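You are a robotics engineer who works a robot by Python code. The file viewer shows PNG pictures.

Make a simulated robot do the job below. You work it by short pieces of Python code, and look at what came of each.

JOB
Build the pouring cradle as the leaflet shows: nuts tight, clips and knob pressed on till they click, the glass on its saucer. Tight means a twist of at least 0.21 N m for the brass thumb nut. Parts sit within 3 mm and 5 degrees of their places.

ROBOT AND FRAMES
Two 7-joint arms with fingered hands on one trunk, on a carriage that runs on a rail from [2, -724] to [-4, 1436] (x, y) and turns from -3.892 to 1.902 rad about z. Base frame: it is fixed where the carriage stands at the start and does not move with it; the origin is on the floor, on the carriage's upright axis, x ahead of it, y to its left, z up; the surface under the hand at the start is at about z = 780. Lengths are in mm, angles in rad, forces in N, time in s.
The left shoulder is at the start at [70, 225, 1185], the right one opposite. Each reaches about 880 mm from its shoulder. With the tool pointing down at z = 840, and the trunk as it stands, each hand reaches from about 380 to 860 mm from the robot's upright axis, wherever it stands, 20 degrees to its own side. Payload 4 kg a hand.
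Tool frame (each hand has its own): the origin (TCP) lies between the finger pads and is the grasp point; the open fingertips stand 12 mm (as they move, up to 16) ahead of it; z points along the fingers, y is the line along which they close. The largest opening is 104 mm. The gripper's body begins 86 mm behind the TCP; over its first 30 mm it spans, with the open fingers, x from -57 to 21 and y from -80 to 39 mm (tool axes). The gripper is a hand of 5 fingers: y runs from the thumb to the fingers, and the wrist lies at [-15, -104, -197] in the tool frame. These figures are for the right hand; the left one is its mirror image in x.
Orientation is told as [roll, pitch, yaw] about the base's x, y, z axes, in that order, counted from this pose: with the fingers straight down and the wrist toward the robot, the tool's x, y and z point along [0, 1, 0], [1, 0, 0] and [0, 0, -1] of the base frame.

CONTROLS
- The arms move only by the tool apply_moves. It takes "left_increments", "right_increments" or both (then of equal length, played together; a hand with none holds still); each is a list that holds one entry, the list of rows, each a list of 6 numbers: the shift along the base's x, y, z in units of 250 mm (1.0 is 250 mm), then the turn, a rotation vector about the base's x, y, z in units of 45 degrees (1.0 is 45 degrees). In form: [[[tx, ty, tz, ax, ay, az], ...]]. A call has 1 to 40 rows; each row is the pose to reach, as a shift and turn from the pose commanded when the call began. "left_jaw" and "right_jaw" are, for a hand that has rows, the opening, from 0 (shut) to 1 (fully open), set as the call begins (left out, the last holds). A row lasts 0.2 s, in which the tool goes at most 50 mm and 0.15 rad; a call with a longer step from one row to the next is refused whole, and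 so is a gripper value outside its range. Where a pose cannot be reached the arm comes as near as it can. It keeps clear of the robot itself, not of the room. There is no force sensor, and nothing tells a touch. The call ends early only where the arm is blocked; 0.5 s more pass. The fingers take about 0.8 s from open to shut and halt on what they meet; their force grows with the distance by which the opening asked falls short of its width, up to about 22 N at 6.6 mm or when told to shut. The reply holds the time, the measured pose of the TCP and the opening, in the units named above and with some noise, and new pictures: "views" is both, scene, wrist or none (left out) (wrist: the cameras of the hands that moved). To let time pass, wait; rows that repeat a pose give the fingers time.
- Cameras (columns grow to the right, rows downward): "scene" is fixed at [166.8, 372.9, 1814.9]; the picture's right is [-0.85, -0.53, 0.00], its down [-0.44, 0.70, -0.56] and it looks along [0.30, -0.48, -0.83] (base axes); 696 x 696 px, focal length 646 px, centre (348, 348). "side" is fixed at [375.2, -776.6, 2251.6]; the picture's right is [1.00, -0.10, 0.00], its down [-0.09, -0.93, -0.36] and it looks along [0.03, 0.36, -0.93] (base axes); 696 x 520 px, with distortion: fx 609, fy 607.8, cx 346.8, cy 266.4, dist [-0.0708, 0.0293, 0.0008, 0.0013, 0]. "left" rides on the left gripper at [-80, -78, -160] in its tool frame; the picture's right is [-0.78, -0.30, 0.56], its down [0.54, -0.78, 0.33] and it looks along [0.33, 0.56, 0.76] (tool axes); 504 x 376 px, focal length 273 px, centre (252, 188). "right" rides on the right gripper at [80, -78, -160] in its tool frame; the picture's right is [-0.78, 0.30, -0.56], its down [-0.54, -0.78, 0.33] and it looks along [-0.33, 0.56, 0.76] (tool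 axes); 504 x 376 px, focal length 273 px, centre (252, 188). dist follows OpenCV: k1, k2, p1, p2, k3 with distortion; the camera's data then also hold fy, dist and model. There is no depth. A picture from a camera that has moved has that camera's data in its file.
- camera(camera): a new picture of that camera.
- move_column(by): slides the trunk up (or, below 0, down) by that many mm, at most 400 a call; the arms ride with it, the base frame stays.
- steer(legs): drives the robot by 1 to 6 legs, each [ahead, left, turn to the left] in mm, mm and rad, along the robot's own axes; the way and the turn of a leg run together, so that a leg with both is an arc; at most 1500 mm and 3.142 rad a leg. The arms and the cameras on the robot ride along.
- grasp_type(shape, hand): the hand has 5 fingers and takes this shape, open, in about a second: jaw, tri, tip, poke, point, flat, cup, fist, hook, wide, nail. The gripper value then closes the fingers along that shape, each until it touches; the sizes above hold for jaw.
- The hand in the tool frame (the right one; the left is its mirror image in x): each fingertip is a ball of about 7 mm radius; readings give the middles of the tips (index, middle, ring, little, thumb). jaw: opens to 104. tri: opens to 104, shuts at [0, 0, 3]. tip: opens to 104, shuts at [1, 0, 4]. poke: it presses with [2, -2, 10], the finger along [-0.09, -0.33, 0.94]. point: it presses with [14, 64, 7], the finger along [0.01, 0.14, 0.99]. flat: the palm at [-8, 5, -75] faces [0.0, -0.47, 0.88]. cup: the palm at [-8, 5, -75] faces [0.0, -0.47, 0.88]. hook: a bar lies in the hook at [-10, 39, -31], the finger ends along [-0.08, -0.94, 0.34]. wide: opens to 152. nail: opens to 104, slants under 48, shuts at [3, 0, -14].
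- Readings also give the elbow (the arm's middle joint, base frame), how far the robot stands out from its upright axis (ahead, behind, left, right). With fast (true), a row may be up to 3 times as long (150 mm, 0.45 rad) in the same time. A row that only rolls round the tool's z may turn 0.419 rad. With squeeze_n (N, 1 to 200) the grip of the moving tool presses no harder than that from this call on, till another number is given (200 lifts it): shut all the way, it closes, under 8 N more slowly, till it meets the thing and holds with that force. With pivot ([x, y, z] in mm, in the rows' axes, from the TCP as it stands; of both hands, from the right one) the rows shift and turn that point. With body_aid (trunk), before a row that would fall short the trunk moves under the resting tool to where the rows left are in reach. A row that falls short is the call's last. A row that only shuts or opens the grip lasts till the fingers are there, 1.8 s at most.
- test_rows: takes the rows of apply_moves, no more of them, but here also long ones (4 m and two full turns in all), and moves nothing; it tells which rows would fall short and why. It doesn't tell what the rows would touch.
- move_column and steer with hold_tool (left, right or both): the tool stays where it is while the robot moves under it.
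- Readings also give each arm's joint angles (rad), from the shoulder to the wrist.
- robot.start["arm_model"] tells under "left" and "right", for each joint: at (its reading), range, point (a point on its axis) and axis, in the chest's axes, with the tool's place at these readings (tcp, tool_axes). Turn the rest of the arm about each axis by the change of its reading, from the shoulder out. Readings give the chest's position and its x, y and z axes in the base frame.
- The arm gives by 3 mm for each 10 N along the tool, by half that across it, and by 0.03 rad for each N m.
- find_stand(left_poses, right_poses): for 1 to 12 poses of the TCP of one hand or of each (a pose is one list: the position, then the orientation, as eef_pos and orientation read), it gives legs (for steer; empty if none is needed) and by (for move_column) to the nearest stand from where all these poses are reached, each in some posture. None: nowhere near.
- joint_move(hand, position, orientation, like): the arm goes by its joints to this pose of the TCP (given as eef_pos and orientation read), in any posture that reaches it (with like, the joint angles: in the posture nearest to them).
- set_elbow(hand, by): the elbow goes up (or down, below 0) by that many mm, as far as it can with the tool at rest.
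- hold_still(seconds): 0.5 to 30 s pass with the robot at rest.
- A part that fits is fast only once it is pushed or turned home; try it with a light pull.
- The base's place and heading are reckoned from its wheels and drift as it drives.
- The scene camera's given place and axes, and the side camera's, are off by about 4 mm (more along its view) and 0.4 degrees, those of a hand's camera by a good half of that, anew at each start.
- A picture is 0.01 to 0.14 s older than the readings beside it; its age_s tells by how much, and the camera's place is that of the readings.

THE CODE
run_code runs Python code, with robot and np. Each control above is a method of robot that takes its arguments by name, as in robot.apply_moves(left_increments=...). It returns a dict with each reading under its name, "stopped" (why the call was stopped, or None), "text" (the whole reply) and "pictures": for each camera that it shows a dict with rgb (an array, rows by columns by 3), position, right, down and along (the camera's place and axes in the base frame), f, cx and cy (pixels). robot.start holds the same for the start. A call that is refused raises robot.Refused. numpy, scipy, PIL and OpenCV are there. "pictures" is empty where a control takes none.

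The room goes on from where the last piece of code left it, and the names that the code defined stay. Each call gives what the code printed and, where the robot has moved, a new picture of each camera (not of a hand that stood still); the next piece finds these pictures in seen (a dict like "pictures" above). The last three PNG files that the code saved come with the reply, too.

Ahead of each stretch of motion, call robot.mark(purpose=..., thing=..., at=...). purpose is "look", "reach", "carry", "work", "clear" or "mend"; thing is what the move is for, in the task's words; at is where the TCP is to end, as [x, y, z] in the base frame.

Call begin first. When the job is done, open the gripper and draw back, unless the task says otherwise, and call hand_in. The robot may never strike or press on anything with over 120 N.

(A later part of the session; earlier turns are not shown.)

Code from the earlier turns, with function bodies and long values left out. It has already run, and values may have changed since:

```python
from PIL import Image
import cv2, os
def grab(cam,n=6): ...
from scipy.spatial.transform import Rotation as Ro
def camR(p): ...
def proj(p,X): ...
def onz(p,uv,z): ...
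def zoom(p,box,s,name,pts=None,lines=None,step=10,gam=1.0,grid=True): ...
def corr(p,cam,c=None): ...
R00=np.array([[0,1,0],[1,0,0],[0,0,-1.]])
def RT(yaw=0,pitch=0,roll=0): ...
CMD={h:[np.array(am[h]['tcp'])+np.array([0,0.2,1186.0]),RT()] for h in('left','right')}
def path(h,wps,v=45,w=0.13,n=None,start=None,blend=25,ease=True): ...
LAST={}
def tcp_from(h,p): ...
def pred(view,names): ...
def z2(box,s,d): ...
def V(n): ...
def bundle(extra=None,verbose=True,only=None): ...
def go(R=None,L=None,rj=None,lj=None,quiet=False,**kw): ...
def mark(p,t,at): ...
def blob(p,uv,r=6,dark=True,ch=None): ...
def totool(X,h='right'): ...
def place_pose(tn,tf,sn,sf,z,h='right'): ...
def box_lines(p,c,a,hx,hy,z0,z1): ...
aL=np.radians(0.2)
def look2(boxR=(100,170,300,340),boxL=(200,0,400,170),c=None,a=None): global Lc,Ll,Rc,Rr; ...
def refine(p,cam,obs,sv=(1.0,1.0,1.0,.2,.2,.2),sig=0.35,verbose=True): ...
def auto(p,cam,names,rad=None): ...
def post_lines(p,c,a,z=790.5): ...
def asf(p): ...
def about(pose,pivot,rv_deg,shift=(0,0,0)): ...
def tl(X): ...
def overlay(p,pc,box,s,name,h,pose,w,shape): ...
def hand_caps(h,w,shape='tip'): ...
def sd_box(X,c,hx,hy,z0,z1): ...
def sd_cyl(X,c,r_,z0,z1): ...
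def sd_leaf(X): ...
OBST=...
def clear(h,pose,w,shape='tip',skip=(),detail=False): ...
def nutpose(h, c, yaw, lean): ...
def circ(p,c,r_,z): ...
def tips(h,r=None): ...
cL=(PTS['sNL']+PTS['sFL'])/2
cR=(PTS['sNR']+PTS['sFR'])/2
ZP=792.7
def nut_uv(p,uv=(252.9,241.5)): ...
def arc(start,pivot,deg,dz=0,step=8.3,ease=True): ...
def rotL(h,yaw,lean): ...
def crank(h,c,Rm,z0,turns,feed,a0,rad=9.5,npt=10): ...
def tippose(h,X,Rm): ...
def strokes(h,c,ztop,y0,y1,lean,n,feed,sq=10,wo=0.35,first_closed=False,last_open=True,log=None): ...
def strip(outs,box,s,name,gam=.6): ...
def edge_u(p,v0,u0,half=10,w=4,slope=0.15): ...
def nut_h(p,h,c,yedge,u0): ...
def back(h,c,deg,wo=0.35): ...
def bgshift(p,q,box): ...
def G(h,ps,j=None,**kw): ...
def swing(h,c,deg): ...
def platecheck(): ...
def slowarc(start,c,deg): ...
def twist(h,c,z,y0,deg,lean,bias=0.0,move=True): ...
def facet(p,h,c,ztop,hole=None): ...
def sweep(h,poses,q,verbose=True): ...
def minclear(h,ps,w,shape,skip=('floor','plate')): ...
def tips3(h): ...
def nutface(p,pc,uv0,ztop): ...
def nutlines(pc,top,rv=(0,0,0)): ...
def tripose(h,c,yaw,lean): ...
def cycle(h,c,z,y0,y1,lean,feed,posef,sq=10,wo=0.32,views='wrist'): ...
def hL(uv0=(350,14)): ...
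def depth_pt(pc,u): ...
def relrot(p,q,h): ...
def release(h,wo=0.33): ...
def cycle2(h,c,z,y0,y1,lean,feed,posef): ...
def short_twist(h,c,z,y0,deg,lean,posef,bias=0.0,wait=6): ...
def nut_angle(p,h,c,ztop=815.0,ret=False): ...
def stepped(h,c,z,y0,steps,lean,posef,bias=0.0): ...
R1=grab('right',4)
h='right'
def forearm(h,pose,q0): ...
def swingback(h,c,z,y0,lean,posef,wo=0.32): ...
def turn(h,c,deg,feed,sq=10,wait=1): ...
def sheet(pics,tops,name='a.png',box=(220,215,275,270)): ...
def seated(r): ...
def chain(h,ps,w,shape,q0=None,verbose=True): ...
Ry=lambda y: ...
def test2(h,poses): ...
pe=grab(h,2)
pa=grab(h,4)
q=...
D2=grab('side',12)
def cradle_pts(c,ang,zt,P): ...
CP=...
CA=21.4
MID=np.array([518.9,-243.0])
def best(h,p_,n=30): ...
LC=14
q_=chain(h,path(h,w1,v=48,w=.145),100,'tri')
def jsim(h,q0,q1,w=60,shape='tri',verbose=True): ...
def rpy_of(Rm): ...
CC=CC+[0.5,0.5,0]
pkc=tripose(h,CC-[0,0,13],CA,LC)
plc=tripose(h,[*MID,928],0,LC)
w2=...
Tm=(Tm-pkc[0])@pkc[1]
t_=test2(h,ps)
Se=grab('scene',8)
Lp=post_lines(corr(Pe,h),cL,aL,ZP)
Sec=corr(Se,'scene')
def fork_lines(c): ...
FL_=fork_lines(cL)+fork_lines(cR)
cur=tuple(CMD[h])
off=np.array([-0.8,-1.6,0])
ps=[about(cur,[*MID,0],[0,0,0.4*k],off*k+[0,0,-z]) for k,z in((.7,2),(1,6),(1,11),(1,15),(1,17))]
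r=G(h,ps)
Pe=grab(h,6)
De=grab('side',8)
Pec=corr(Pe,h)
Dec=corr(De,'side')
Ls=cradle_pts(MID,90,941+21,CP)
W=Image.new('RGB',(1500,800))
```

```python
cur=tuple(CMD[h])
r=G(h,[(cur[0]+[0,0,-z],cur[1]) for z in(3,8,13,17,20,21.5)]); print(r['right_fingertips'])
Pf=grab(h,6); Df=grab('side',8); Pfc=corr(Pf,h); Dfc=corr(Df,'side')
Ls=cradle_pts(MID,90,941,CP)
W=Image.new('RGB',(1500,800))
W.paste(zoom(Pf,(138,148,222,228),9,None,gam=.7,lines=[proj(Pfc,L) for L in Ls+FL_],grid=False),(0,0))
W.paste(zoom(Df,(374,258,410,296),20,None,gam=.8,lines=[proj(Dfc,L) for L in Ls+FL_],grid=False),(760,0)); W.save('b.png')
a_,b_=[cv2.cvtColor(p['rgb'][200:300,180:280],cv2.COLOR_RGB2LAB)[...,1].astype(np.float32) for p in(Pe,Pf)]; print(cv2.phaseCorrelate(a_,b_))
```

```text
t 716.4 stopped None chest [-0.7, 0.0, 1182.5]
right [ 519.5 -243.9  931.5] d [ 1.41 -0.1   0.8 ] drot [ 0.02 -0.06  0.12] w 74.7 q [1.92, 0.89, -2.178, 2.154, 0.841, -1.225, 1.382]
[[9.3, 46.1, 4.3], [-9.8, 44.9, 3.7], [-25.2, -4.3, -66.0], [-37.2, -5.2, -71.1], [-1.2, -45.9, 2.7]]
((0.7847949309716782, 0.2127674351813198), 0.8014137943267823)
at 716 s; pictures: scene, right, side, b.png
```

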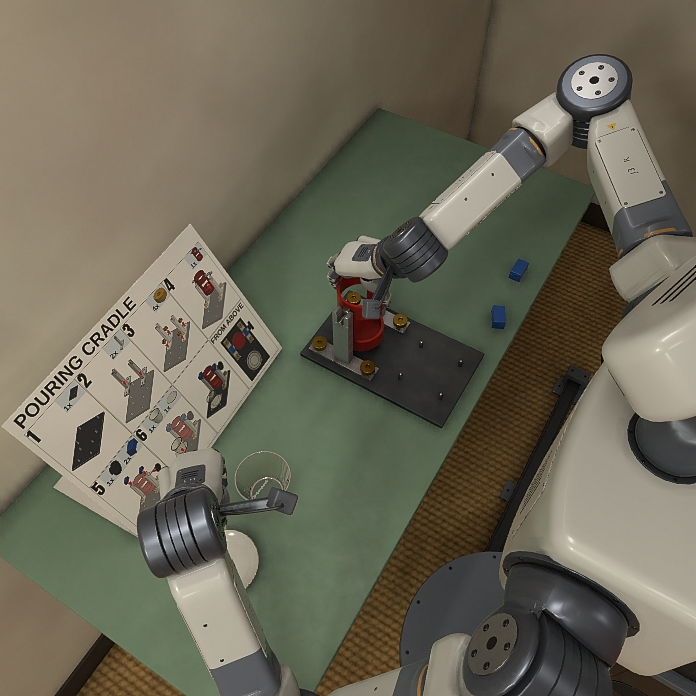

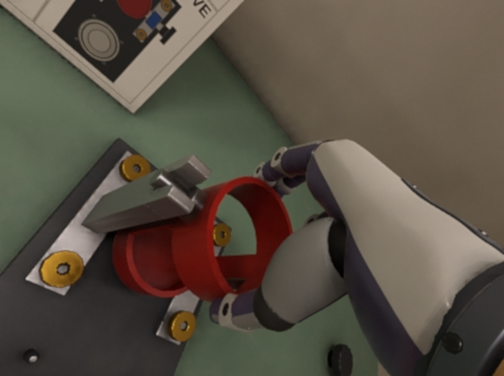

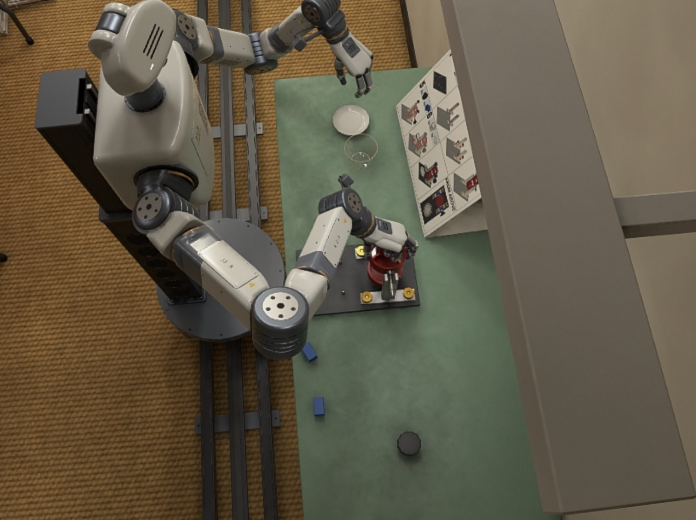

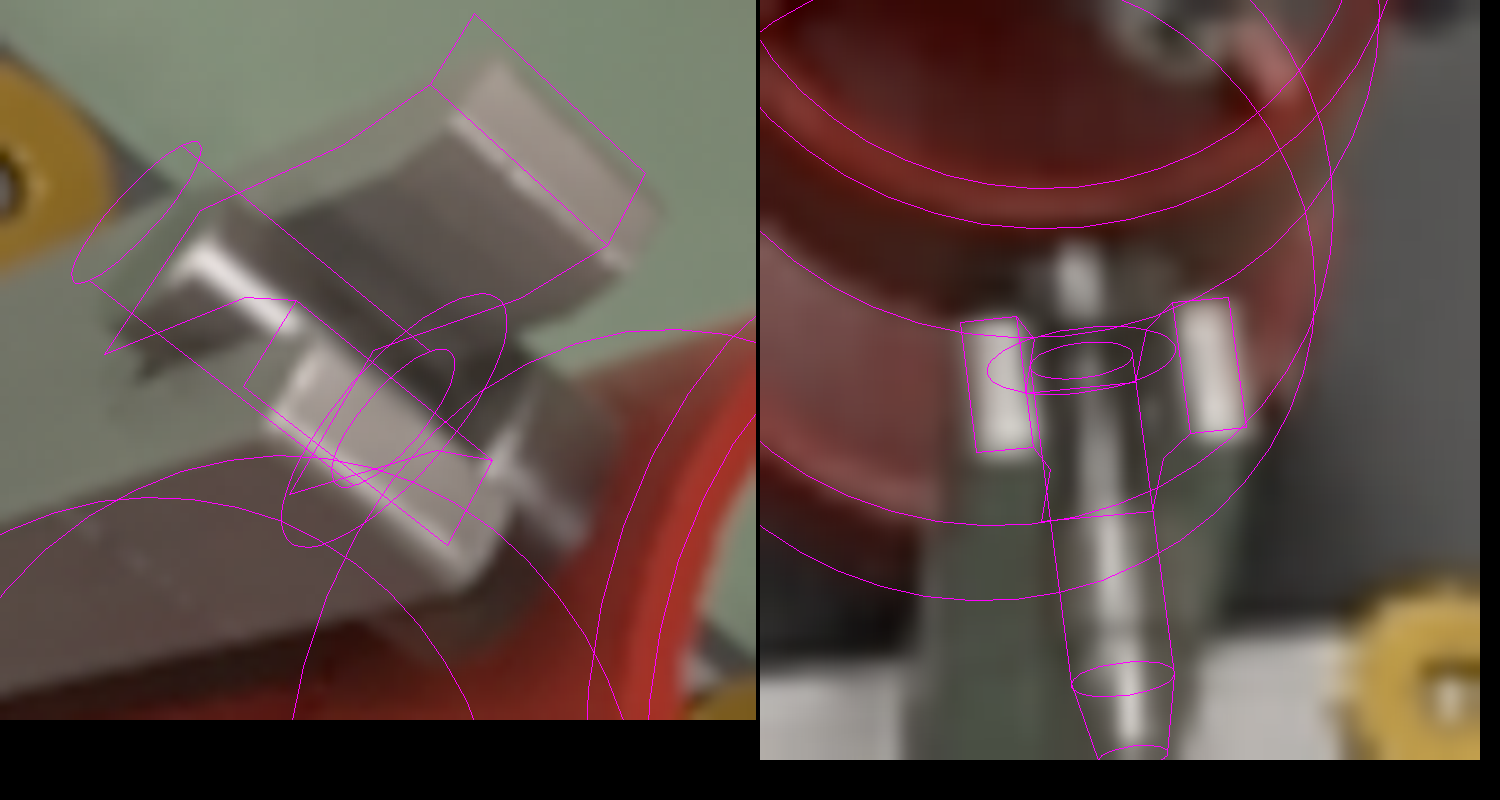

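```python
W=Image.new('RGB',(1500,1000))
W.paste(zoom(q_ if isinstance(q_,dict) else pe,(195,0,325,125),4,None,gam=.6),(0,0))
W.paste(zoom(q,(345,45,410,150),4.7,None,gam=.6),(530,0))
W.paste(zoom(pa,(335,80,415,160),6,None,gam=.6),(860,0))
S3=grab('scene',12); D3=grab('side',12)
W.paste(zoom(S3,(480,250,540,335),5.8,None,gam=.6),(0,505))
W.paste(zoom(D2,(290,335,340,425),5.5,None,gam=.6),(360,505))
W.paste(zoom(Pf,(60,0,200,90),5.5,None,gam=.8),(660,505))
W.save('a.png')
zoom(R1,(340,20,504,230),6,'b.png',gam=.7,grid=False)
```

```text
at 716 s; pictures: a.png, b.png
```

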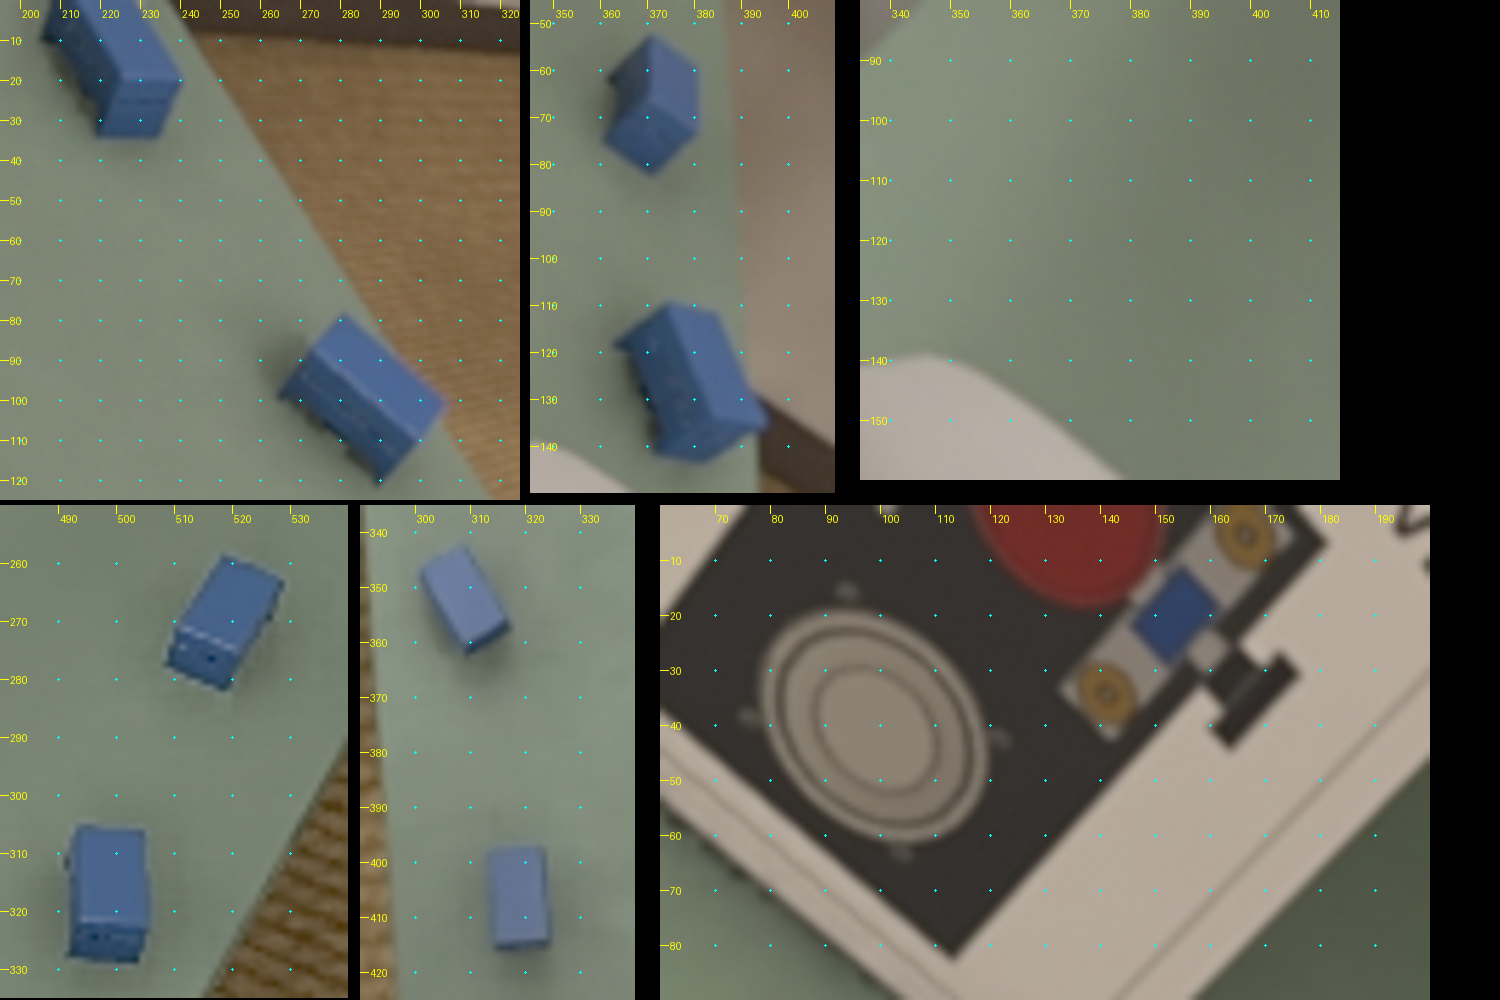

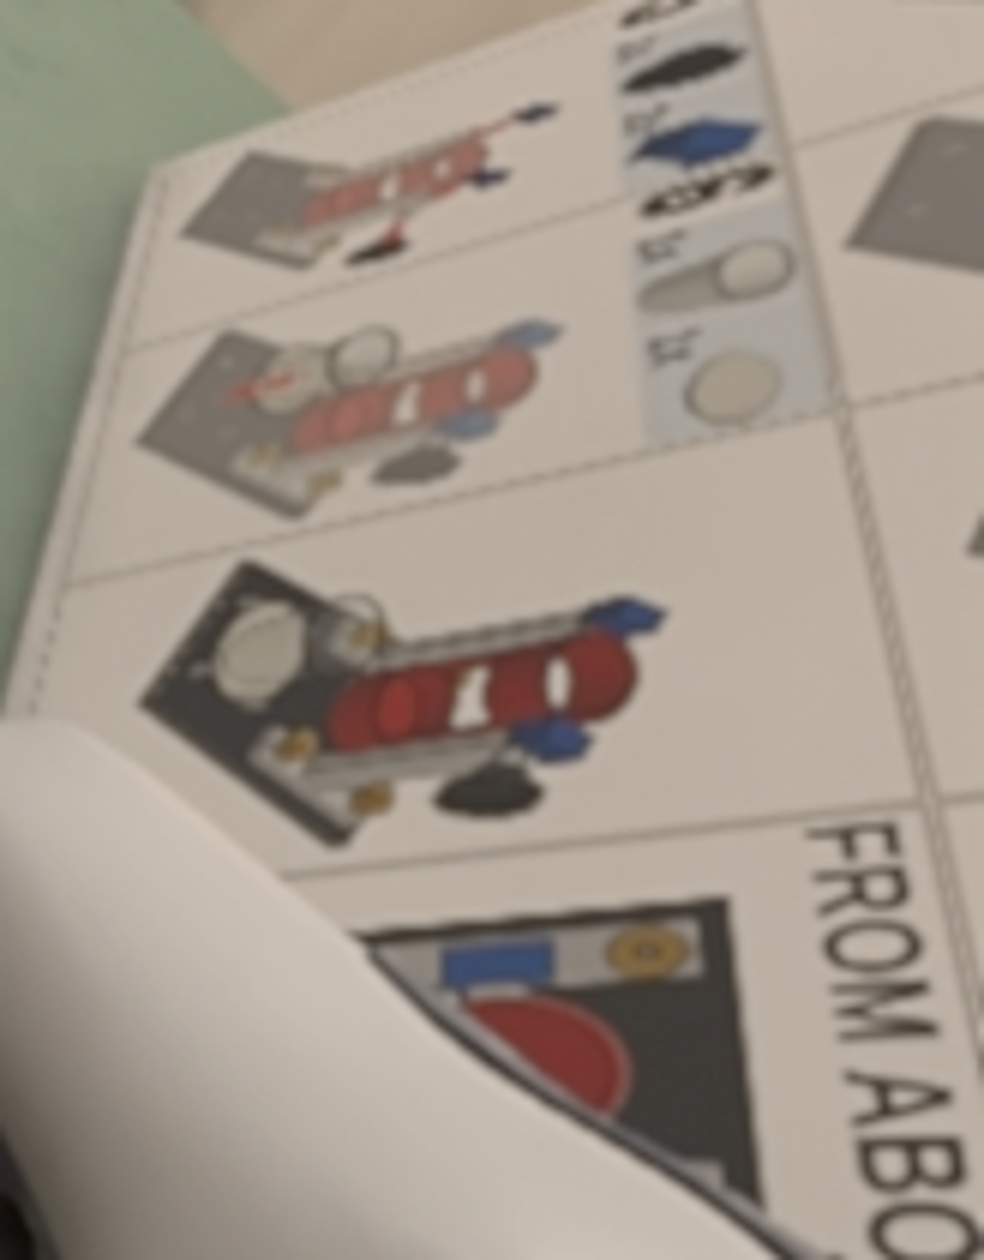

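```python
S3c=corr(S3,'scene'); D2c=corr(D2,'side'); qc=corr(q,h); q_c=corr(pe,h)
# top corners: scene / side / hand
sc1=[(493.0,305.2),(504.8,305.6),(505.7,321.7),(493.2,321.4)]; sd1=[(308.6,342.2),(317.3,356.8),(309.6,361.0),(300.6,346.2)]
def clip_top(x,L,Wd):
    c,s=np.cos(np.radians(x[3])),np.sin(np.radians(x[3]))
    return np.array([[x[0]+a*c-b*s,x[1]+a*s+b*c,x[2]] for a,b in((L/2,Wd/2),(L/2,-Wd/2),(-L/2,-Wd/2),(-L/2,Wd/2))])
def clip_lines(x,L=40,Wd=23.5,H=20,hs=13):
    T=clip_top(x,L,Wd); k=np.array([0,0,1.])
    return [np.vstack([T,T[:1]])]+[np.array([t,t-H*k]) for t in T]+[np.array([T[0]-H*k,T[1]-H*k]),np.array([T[2]-H*k,T[3]-H*k]),np.array([T[1]-hs*k,T[2]-hs*k]),np.array([T[3]-hs*k,T[0]-hs*k])]
K1=[312.2,-426.5,802,115.3]; K2=[325.7,-560.7,802,90]
W=Image.new('RGB',(1500,1000))
def ov(p,pc,box,s): return zoom(p,box,s,None,gam=.6,lines=[proj(pc,L) for K in(K1,K2) for L in clip_lines(K)],grid=False)
W.paste(ov(pe,q_c,(195,0,325,130),5),(0,0)); W.paste(ov(q,qc,(345,45,410,150),6),(660,0))
W.paste(ov(S3,S3c,(480,250,540,335),7),(1060,0)); W.paste(ov(D2,D2c,(290,335,340,425),4),(0,650)); W.save('a.png')
cur=tuple(CMD[h])
for ya in(115.3,-64.7):
    pk=tripose(h,[K1[0],K1[1],793],ya,0); print('clip1',ya); best(h,pk,20)
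for ya in(90,-90):
    pk=tripose(h,[K2[0],K2[1],793],ya,0); print('clip2',ya); best(h,pk,20)
```

```text
clip1 115.3
    0.76 [ 0.91  1.51 -1.47  1.73 -1.04  1.24  1.08] [ 103. -563. 1163.]
    0.76 [ 0.85  1.51 -1.41  1.73  2.1  -1.25 -2.05] [ 102. -563. 1162.]
    0.41 [ 1.54  0.01  2.14  1.73  1.33  1.56 -0.55] [ 409. -245. 1164.]
    0.06 [ 1.87  0.32  2.51  1.73 -2.26 -1.13  2.81] [ 379. -344. 1265.]
clip1 -64.7
    0.16 [-0.52  0.6   0.2   2.36 -0.01 -1.68  1.31] [ -50. -419.  934.]
    0.16 [-0.58  0.95  0.07  2.36  0.15 -1.65  1.68] [ -22. -501. 1009.]
    0.07 [ 1.65 -0.29  2.49  2.36 -0.05 -0.81 -1.7 ] [ 399. -139. 1198.]
    0.0 [-1.11  2.57 -0.2   2.36 -2.72  1.03  0.17] [ 332. -413. 1295.]
    0.0 [-0.31  0.    0.45  2.36  2.86  1.58 -2.49] [ -16. -234.  857.]
    0.0 [-1.11  2.57 -0.2   2.36  0.42 -1.03 -2.97] [ 332. -413. 1295.]
clip2 90
    0.53 [-0.36  1.33  0.07  1.29 -1.1   1.47  1.12] [  61. -555. 1104.]
    0.48 [ 0.67  1.55 -1.28  1.29  2.38 -1.28 -2.17] [  91. -564. 1168.]
    0.07 [1.84 0.72 2.5  1.29 0.83 1.31 0.04] [ 313. -458. 1236.]
    0.05 [-1.1   2.19 -0.41  1.29 -2.77 -1.15 -2.85] [ 247. -507. 1256.]
    0.02 [ 1.36  0.39  1.99  1.29 -1.57 -1.83  2.98] [ 370. -369. 1114.]
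clip2 -90
    0.49 [-0.06  1.64 -0.65  2.02  0.72 -1.31  2.36] [  86. -565. 1195.]
    0.42 [ 0.5   1.61 -1.19  2.02 -2.44  1.34 -0.81] [  79. -565. 1186.]
    0.33 [ 1.59 -0.07  2.24  2.02 -0.61 -0.46 -0.98] [ 410. -215. 1180.]
    0.16 [ 1.3  -0.24  1.96  2.02  2.32  0.7   2.65] [ 390. -161. 1089.]
    0.04 [-0.06  0.2   0.65  2.02  2.82  1.69 -2.28] [  65. -304.  855.]
    0.0 [ 1.94  0.31  2.57  2.02  0.4  -0.39 -2.4 ] [ 375. -339. 1285.]
    0.0 [-1.04  2.57 -0.44  2.02 -2.4   0.57  0.15] [ 322. -417. 1312.]
at 716 s; pictures: a.png
```

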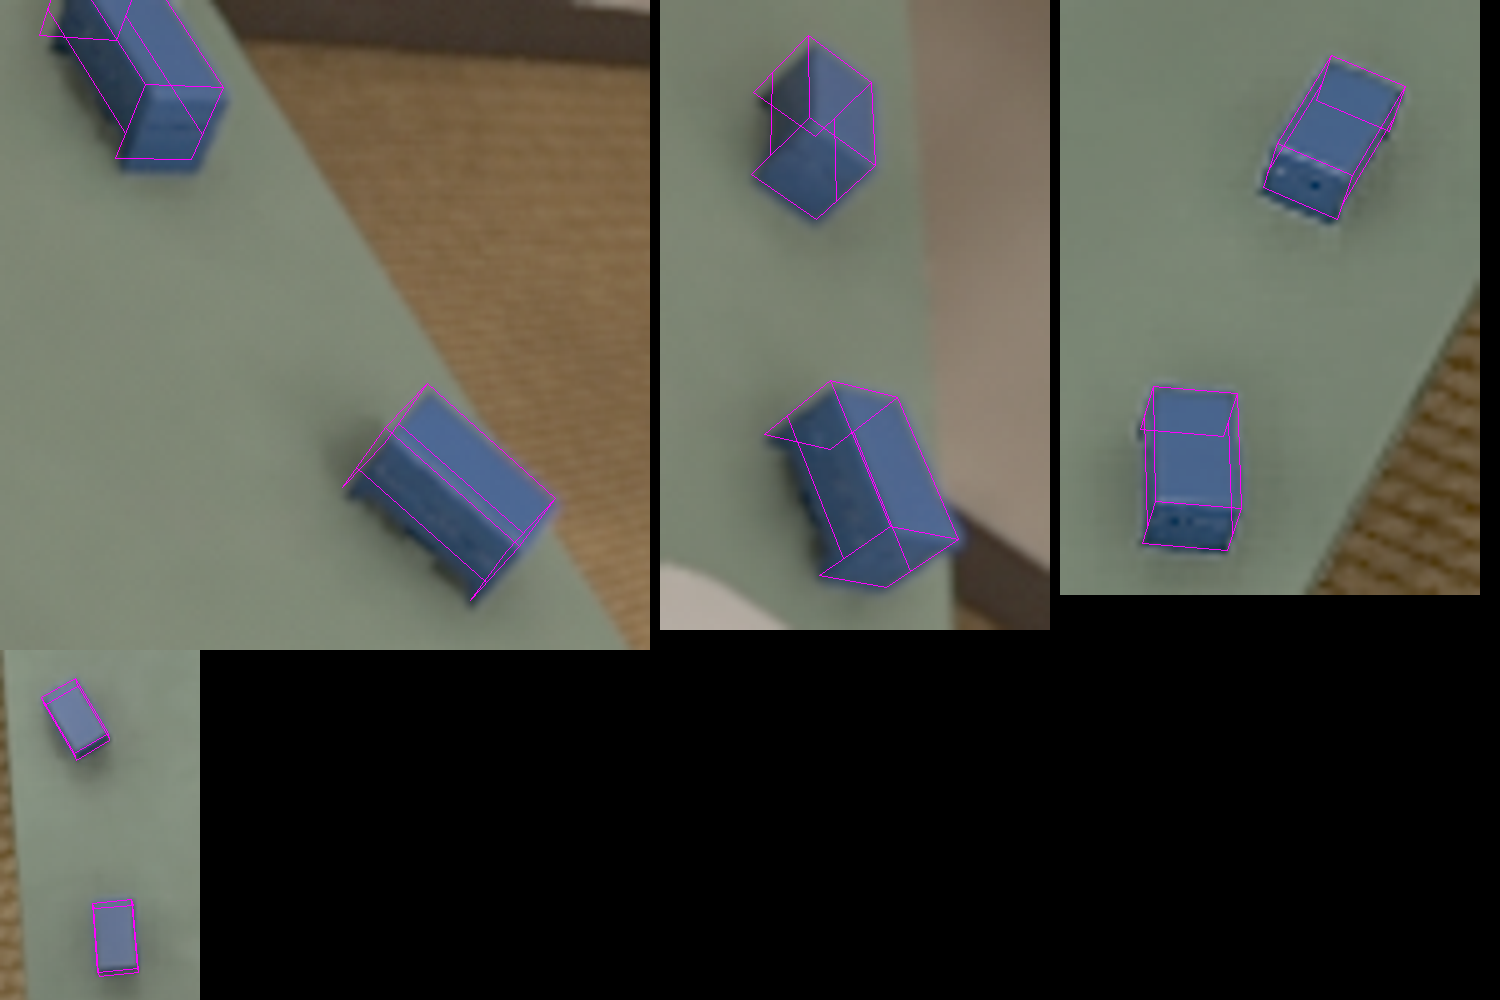

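```python
del OBST['cradle']
OBST['cradle']=lambda X: np.maximum(np.hypot(X[:,0]-MID[0],X[:,1]-MID[1])-43,X[:,2]-941)
K1=[312.3,-426.5,802,115.3]; K2=[325.7,-560.4,802,90]
pk=tripose(h,[K1[0],K1[1],793.5],K1[3],0)
w1=[(cur[0]+[0,0,48],cur[1]),(np.array([450,-310,1000.]),RT(35)),(np.array([325,-420,900.]),RT(100)),(pk[0]+[0,0,40],pk[1])]
p1=path(h,w1,v=42,w=.14)
pl=tripose(h,[cL[0],cL[1],939],0,0)
w2=[(pk[0]+[0,0,40],pk[1]),(np.array([400,-330,990.]),RT(60)),(np.array([505,-195,1000.]),RT(5)),(pl[0]+[0,0,30],pl[1]),pl]
print(test2(h,w1+[pk]+w2)); q_=chain(h,p1[2:],70,'tri'); print(); q_=chain(h,path(h,w2,start=pk),40,'tri',q_)
```

```text
every row is in reach
right fingertips at the last pose, as now bent (base frame): [[565.0, -172.0, 938.0], [564.0, -190.0, 938.0], [515.0, -206.0, 1008.0], [514.0, -218.0, 1013.0], [473.0, -182.0, 939.0]]
[ 506. -256.  983.] 7 28.9 cradle | e 0.0 [ 242. -509. 1262.] 263.1 [ 2.05  1.04 -2.15  2.21  0.98 -1.16  1.15]
[ 491. -270.  987.] 14 33.5 cradle | e 0.0 [ 202. -533. 1247.] 268.4 [ 2.08  1.18 -2.15  2.24  1.06 -1.05  0.92]
[ 477. -284.  992.] 21 38.5 cradle | e 0.0 [ 164. -549. 1230.] 276.1 [ 2.11  1.31 -2.15  2.24  1.2  -0.96  0.64]
[ 462. -298.  996.] 29 43.8 cradle | e 0.0 [ 131. -559. 1211.] 284.8 [ 2.13  1.43 -2.14  2.21  1.39 -0.92  0.33]
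[ 448. -312.  996.] 36 44.9 cradle | e 0.0 [ 106. -563. 1196.] 291.7 [ 2.14  1.52 -2.13  2.18  1.58 -0.92  0.03]
[ 432. -325.  986.] 44 34.5 cradle | e 0.0 [  88. -565. 1185.] 291.4 [ 2.13  1.58 -2.14  2.15  1.71 -0.94 -0.25]
[ 417. -339.  974.] 52 40.3 cradle | e 0.0 [  74. -565. 1176.] 290.9 [ 2.12  1.63 -2.15  2.11  1.82 -0.98 -0.5 ]
[ 402. -352.  962.] 60 59.4 cradle | e 0.0 [  64. -565. 1169.] 291.3 [ 2.12  1.66 -2.17  2.08  1.92 -1.03 -0.74]
[ 387. -366.  949.] 68 81.2 cradle | e 0.0 [  56. -564. 1164.] 292.1 [ 2.11  1.69 -2.19  2.03  1.99 -1.1  -0.95]
[ 372. -379.  937.] 76 98.7 postR | e 0.0 [  51. -564. 1161.] 293.2 [ 2.1   1.7  -2.21  1.99  2.05 -1.18 -1.15]
[ 356. -392.  925.] 84 112.5 postR | e 0.0 [  48. -564. 1159.] 294.3 [ 2.09  1.71 -2.23  1.95  2.08 -1.26 -1.33]
[ 341. -406.  913.] 92 119.5 pNR | e 0.0 [  47. -563. 1158.] 295.2 [ 2.08  1.72 -2.26  1.91  2.09 -1.33 -1.49]
[ 327. -418.  898.] 100 114.8 pNR | e 0.0 [  48. -564. 1160.] 292.8 [ 2.06  1.71 -2.29  1.88  2.1  -1.39 -1.66]
[ 319. -423.  869.] 107 101.6 pNR | e 0.0 [  64. -565. 1167.] 276.4 [ 2.02  1.65 -2.35  1.84  2.1  -1.37 -1.83]
[ 314. -426.  845.] 113 95.0 pNR | e 0.0 [  81. -565. 1175.] 262.0 [ 1.97  1.59 -2.41  1.8   2.11 -1.34 -1.96]
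[ 312. -426.  837.] 115 94.1 pNR | e 0.0 [  88. -565. 1177.] 257.5 [ 1.96  1.57 -2.42  1.79  2.12 -1.32 -2.  ]

[ 312. -426.  808.] 115 94.5 pNR | e 0.0 [ 107. -563. 1182.] 248.7 [ 1.88  1.51 -2.47  1.75  2.16 -1.22 -2.07]
[ 315. -424.  835.] 114 99.2 pNR | e 0.0 [  89. -565. 1177.] 256.1 [ 1.94  1.57 -2.41  1.79  2.12 -1.3  -1.98]
[ 324. -413.  858.] 108 98.4 pNR | e 0.0 [  78. -565. 1174.] 260.9 [ 1.98  1.6  -2.37  1.84  2.12 -1.3  -1.84]
[ 336. -401.  878.] 101 100.0 pNR | e 0.0 [  71. -565. 1171.] 265.0 [ 2.01  1.63 -2.33  1.88  2.12 -1.28 -1.68]
[ 347. -388.  897.] 94 106.1 pNR | e 0.0 [  65. -565. 1169.] 269.9 [ 2.03  1.65 -2.29  1.92  2.11 -1.25 -1.52]
[ 358. -376.  917.] 86 101.7 postR | e 0.0 [  62. -565. 1167.] 275.6 [ 2.06  1.66 -2.25  1.97  2.09 -1.21 -1.35]
[ 369. -364.  936.] 79 92.8 postR | e 0.0 [  61. -565. 1167.] 282.2 [ 2.08  1.67 -2.21  2.02  2.06 -1.17 -1.17]
[ 381. -351.  956.] 72 83.0 cradle | e 0.0 [  62. -565. 1168.] 289.6 [ 2.11  1.67 -2.18  2.06  2.02 -1.13 -0.98]
[ 392. -339.  976.] 65 65.6 cradle | e 0.0 [  66. -565. 1171.] 298.0 [ 2.13  1.65 -2.14  2.1   1.96 -1.09 -0.78]
[ 404. -325.  989.] 58 54.0 cradle | e 0.0 [  75. -565. 1177.] 301.6 [ 2.14  1.62 -2.12  2.14  1.89 -1.04 -0.57]
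[ 417. -308.  992.] 51 41.3 cradle | e 0.0 [  89. -565. 1186.] 295.2 [ 2.14  1.57 -2.13  2.18  1.78 -0.96 -0.35]
[ 431. -291.  993.] 44 41.4 cradle | e 0.0 [ 107. -563. 1197.] 288.8 [ 2.13  1.51 -2.13  2.21  1.65 -0.9  -0.09]
[ 444. -273.  994.] 37 42.7 cradle | e 0.0 [ 129. -559. 1210.] 283.8 [ 2.12  1.43 -2.14  2.24  1.5  -0.87  0.19]
[ 458. -256.  995.] 30 44.0 cradle | e 0.0 [ 155. -552. 1224.] 280.7 [ 2.1   1.34 -2.13  2.26  1.36 -0.87  0.47]
[ 471. -238.  997.] 23 45.3 cradle | e 0.0 [ 184. -542. 1238.] 279.0 [ 2.08  1.25 -2.11  2.26  1.23 -0.91  0.74]
[ 485. -221.  998.] 16 46.6 cradle | e 0.0 [ 214. -527. 1250.] 278.9 [ 2.05  1.14 -2.09  2.25  1.14 -0.97  0.99]
[ 498. -204.  999.] 9 45.5 postL | e 0.0 [ 244. -508. 1261.] 277.7 [ 2.03  1.03 -2.07  2.23  1.09 -1.05  1.2 ]
[ 513. -187.  982.] 2 28.6 postL | e 0.0 [ 276. -485. 1262.] 254.1 [ 1.97  0.92 -2.06  2.18  1.01 -1.11  1.4 ]
[ 519. -181.  953.] 0 6.1 postL | e 0.0 [ 292. -475. 1250.] 225.0 [ 1.89  0.88 -2.07  2.16  0.92 -1.11  1.49]
[ 519. -181.  942.] 0 3.8 postL | e 0.0 [ 295. -474. 1245.] 215.4 [ 1.87  0.87 -2.08  2.15  0.89 -1.1   1.51]
at 716 s; pictures: scene, side
```

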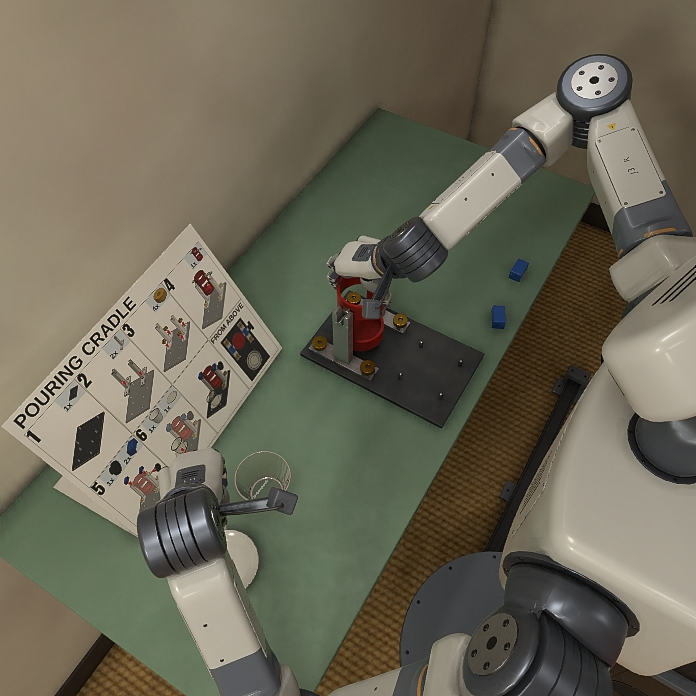

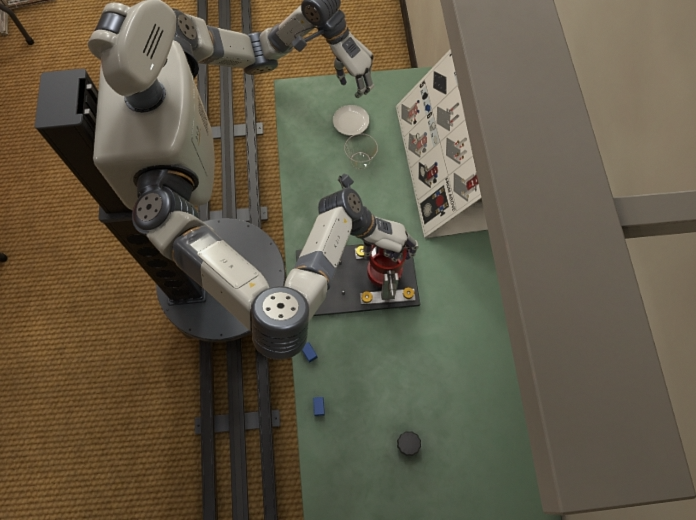

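```python
mark('clear','red cradle',cur[0]+[0,0,50])
r=G(h,[cur]*2+[(cur[0]+[0,0,z],cur[1]) for z in(4,14,30,48)],1.0,quiet=True); print(r['right_width'])
Pg=grab(h,4)
mark('reach','blue clip',pk[0])
p1=path(h,w1[1:],v=42,w=.14)
r=G(h,p1,0.56)
Pk=grab(h,6); Pkc=corr(Pk,h)
zoom(Pk,(185,205,275,295),10,'a.png',gam=.6,lines=[proj(Pkc,L) for L in clip_lines(K1,hs=16.5,H=20.5)],grid=False)
S4=grab('scene',10); D4=grab('side',10); S4c=corr(S4,'scene'); D4c=corr(D4,'side')
Ls=cradle_pts(MID,90,941,CP)
W=Image.new('RGB',(1400,900))
W.paste(zoom(S4,(315,245,415,365),7,None,gam=.8,lines=[proj(S4c,L) for L in Ls],grid=False),(0,0))
W.paste(zoom(D4,(350,210,430,310),8.7,None,gam=.8,lines=[proj(D4c,L) for L in Ls],grid=False),(700,0)); W.save('b.png')
```

```text
100.9
t 722.8 stopped None chest [-0.5, -0.9, 1180.4]
right [ 312.5 -427.   835.7] d [ 0.2 -0.5 -1.1] drot [ 0.1  -0.08 -0.14] w 57.6 q [1.845, 1.58, -2.295, 1.796, 2.115, -1.335, -1.995]
at 723 s; pictures: scene, right, side, a.png, b.png
```

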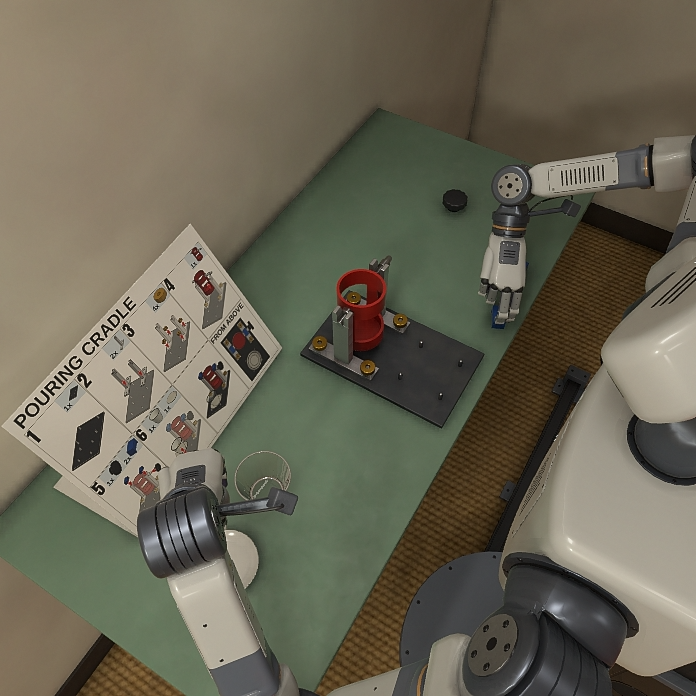

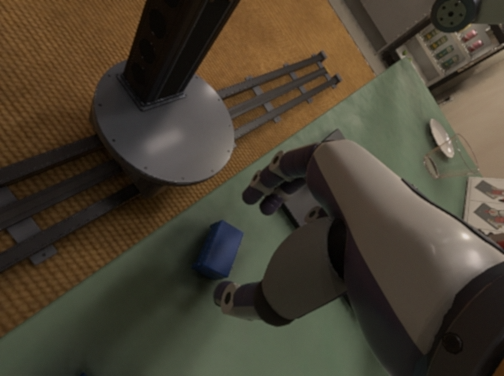

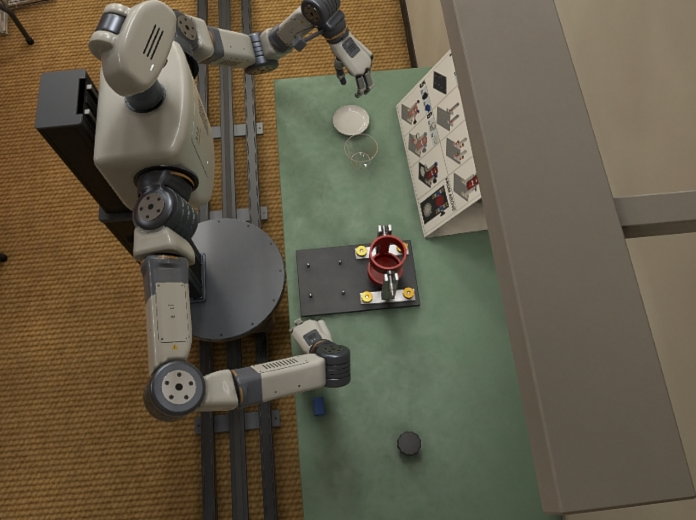

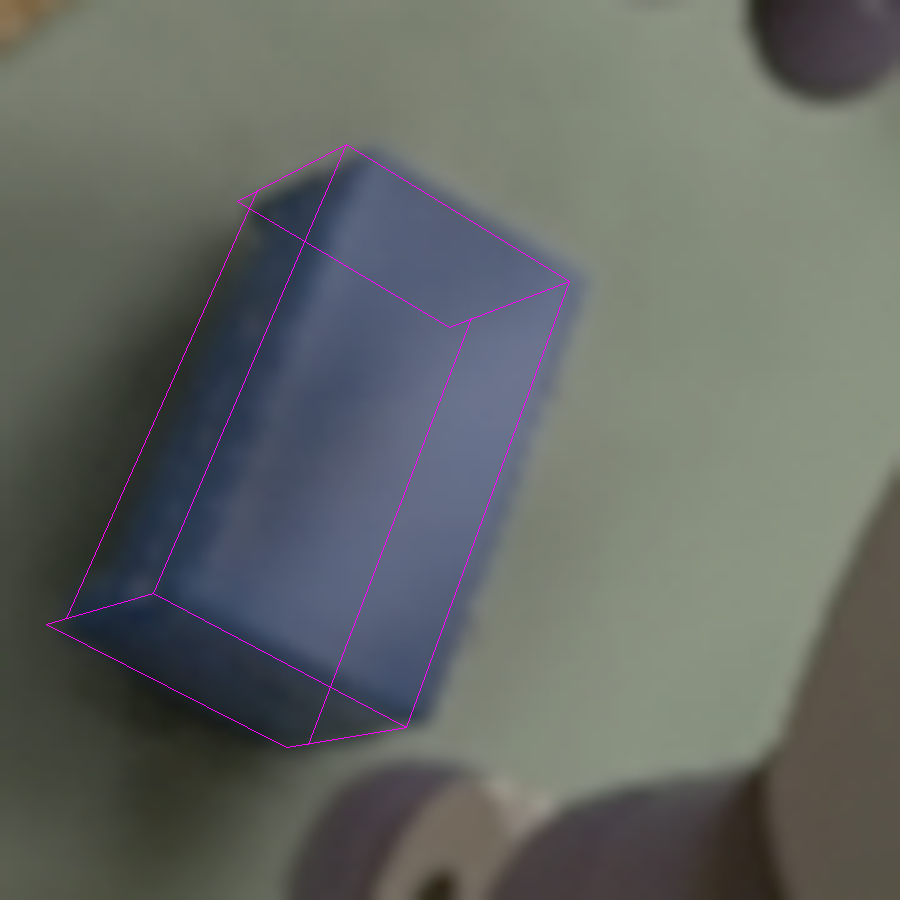

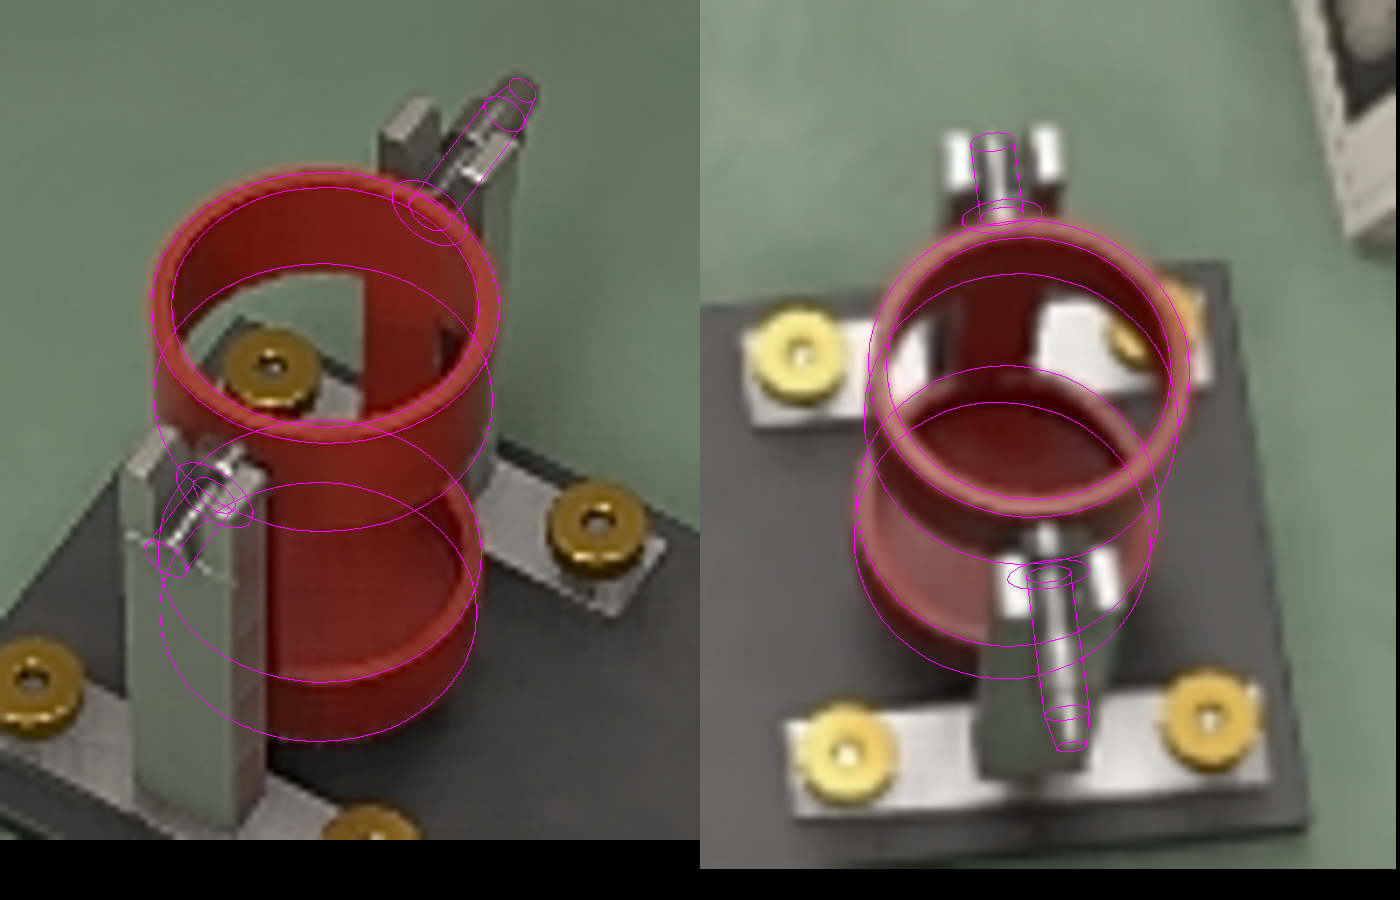

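```python
def cam_cmd(p,h,pose=None):
    """camera placed by the commanded tool pose instead of the noisy reading"""
    pos,Rm=pose or CMD[h]; s=1 if h=='right' else -1
    q=dict(p); q['position']=pos+Rm@np.array([80*s,-78,-160.])
    al=MOUNT[h]
    q['right'],q['down'],q['along']=Rm@al[0],Rm@al[1],Rm@al[2]; return corr(q,h)
# exact mount axes from the readings that came with a picture
rr=r; pp=seen['right'] if 'right' in seen else None
z_=np.array([-80,78,160.]); 
Rt=Ro.from_euler('xyz',LAST['right_orientation']).as_matrix()@R00
print((camR(Pk)@Rt).round(3), Rt.T@(Pk['position']-np.array(LAST['right_eef_pos'])))
U=[(222.2,220.0),(243.6,232.3),(228.0,277.0),(202.2,264.2)]
for z in(801,802,803):
    X=np.array([onz(Pkc,u,z) for u in U]); print(z,X.mean(0).round(1),np.linalg.norm(np.diff(np.vstack([X,X[:1]]),axis=0),axis=1).round(1),np.degrees(np.arctan2(*((X[0]+X[1]-X[2]-X[3])[[1,0]]))).round(1))
```

```text
[[-0.78  0.3  -0.56]
 [-0.54 -0.78  0.33]
 [-0.34  0.56  0.76]] [  80.22  -77.68 -161.14]
801 [ 313.5 -424.3  801. ] [22.6 40.3 24.  40.3] 114.9
802 [ 313.3 -424.8  802. ] [22.5 40.1 23.9 40.1] 114.9
803 [ 313.1 -425.3  803. ] [22.4 39.9 23.8 39.9] 114.9
at 723 s; pictures: none, as the robot has not moved
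```

```python
K1=[313.0,-425.3,802,115.1]
pk=tripose(h,[K1[0],K1[1],794.3],K1[3],0)
r=G(h,path(h,[(pk[0]+[0,0,20],pk[1]),pk],v=16),quiet=True)
r=G(h,[pk]*4,0.0,squeeze_n=200); print(r['right_fingertips'])
Pk2=grab(h,6); Pk2c=corr(Pk2,h)
zoom(Pk2,(200,190,290,290),10,'a.png',gam=.6,lines=[proj(Pk2c,L) for L in clip_lines(K1,hs=13,H=20.5)],grid=False)
```

```text
t 726.0 stopped None chest [-0.1, 0.2, 1176.9]
right [ 314.  -426.1  797.9] d [ 1.  -0.8  0.3] drot [ 0.05 -0.23  0.01] w 34.1 q [1.758, 1.511, -2.339, 1.745, 2.155, -1.216, -2.066]
[[10.5, 24.0, 4.0], [-9.2, 25.6, 4.3], [-25.0, -6.7, -62.8], [-35.6, -8.1, -66.2], [0.4, -25.7, 2.5]]
at 726 s; pictures: scene, right, side, a.png
```

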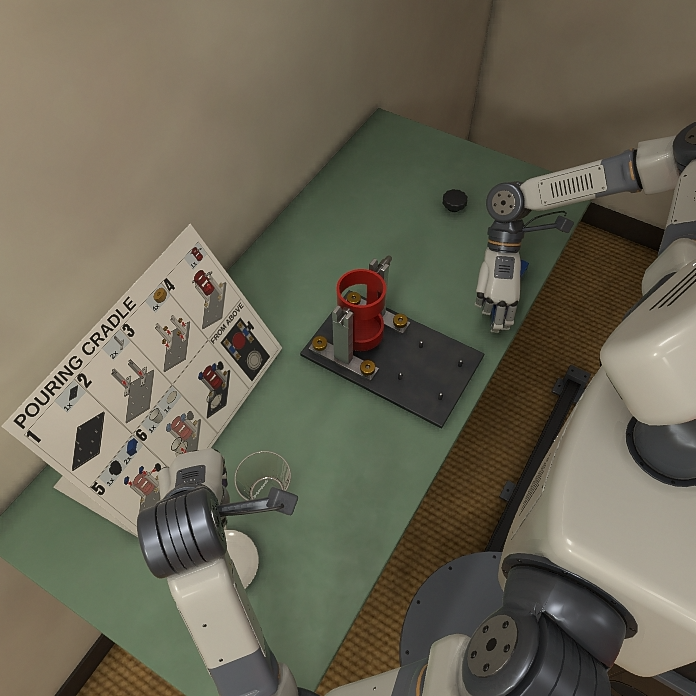

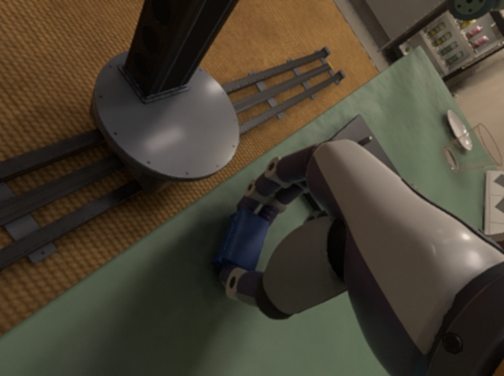

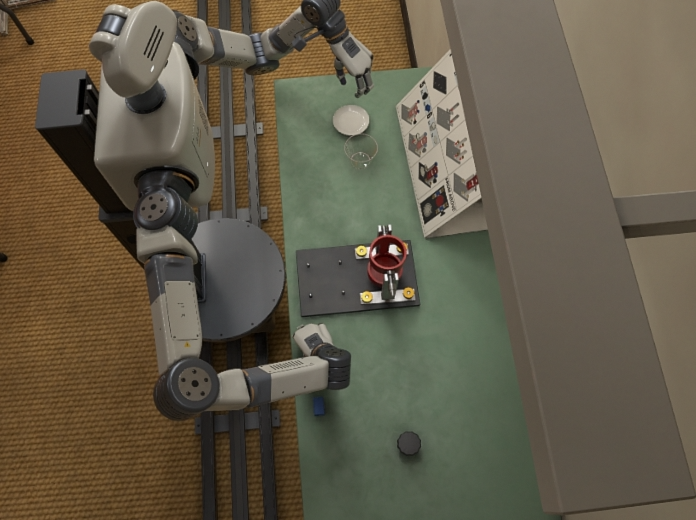

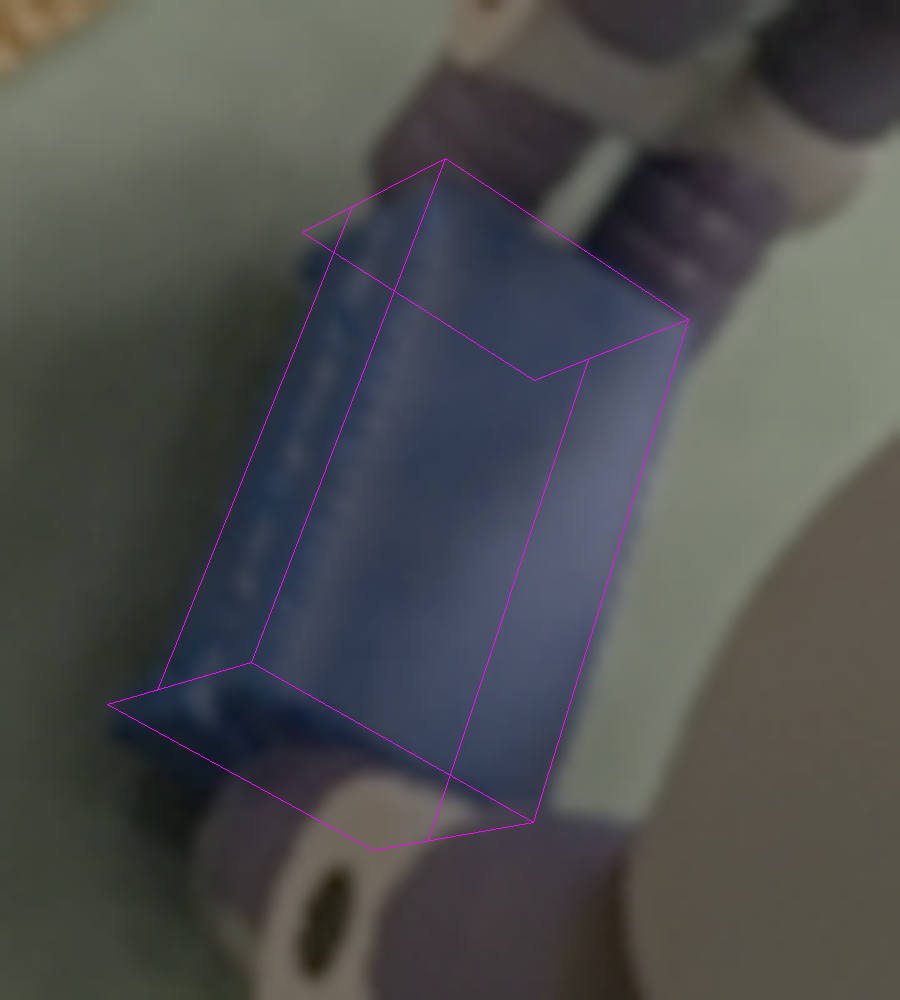

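```python
hv=tripose(h,[cL[0],cL[1],963],0,0)
mark('carry','blue clip',hv[0]-[0,0,24])
lift=[(pk[0]+[0,0,k],pk[1]) for k in(3,10)]
w2=[(pk[0]+[0,0,45],pk[1]),(np.array([395,-335,990.]),RT(62)),(np.array([500,-200,1005.]),RT(6)),(hv[0]+[0,0,20],hv[1]),hv]
ps=lift+path(h,w2,v=40,w=.14,start=lift[-1],blend=18)
print(minclear(h,ps,40,'tri'))
r=G(h,ps); print(r['right_fingertips'])
Pm=grab(h,8); Pmc=corr(Pm,h); Sm=grab('scene',10); Dm=grab('side',10); Smc=corr(Sm,'scene'); Dmc=corr(Dm,'side')
KK=[cL[0],cL[1],970.7,0]
zoom(Pm,(180,190,290,300),9,'a.png',gam=.6,lines=[proj(Pmc,L) for L in clip_lines(KK,hs=13,H=20.5)+FL_],grid=False)
W=Image.new('RGB',(1500,800))
W.paste(zoom(Sm,(322,282,366,328),17,None,gam=.7,lines=[proj(Smc,L) for L in clip_lines(KK,hs=13,H=20.5)+FL_],grid=False),(0,0))
W.paste(zoom(Dm,(365,205,405,248),18,None,gam=.7,lines=[proj(Dmc,L) for L in clip_lines(KK,hs=13,H=20.5)+FL_],grid=False),(760,0)); W.save('b.png')
```

```text
(np.float64(14.8), 'cradle', [-9.0, 28.0, 3.0])
t 730.4 stopped None chest [-0.4, 0.0, 1176.8]
right [ 517.3 -182.   965.8] d [-1.51 -1.1  -0.5 ] drot [0.17 0.34 0.06] w 33.9 q [1.791, 0.923, -1.874, 2.161, 0.97, -1.211, 1.388]
[[10.5, 24.0, 4.0], [-9.2, 25.6, 4.3], [-24.7, -4.4, -66.7], [-37.1, -5.2, -71.1], [-0.4, -24.9, 2.9]]
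at 730 s; pictures: scene, right, side, a.png, b.png
```

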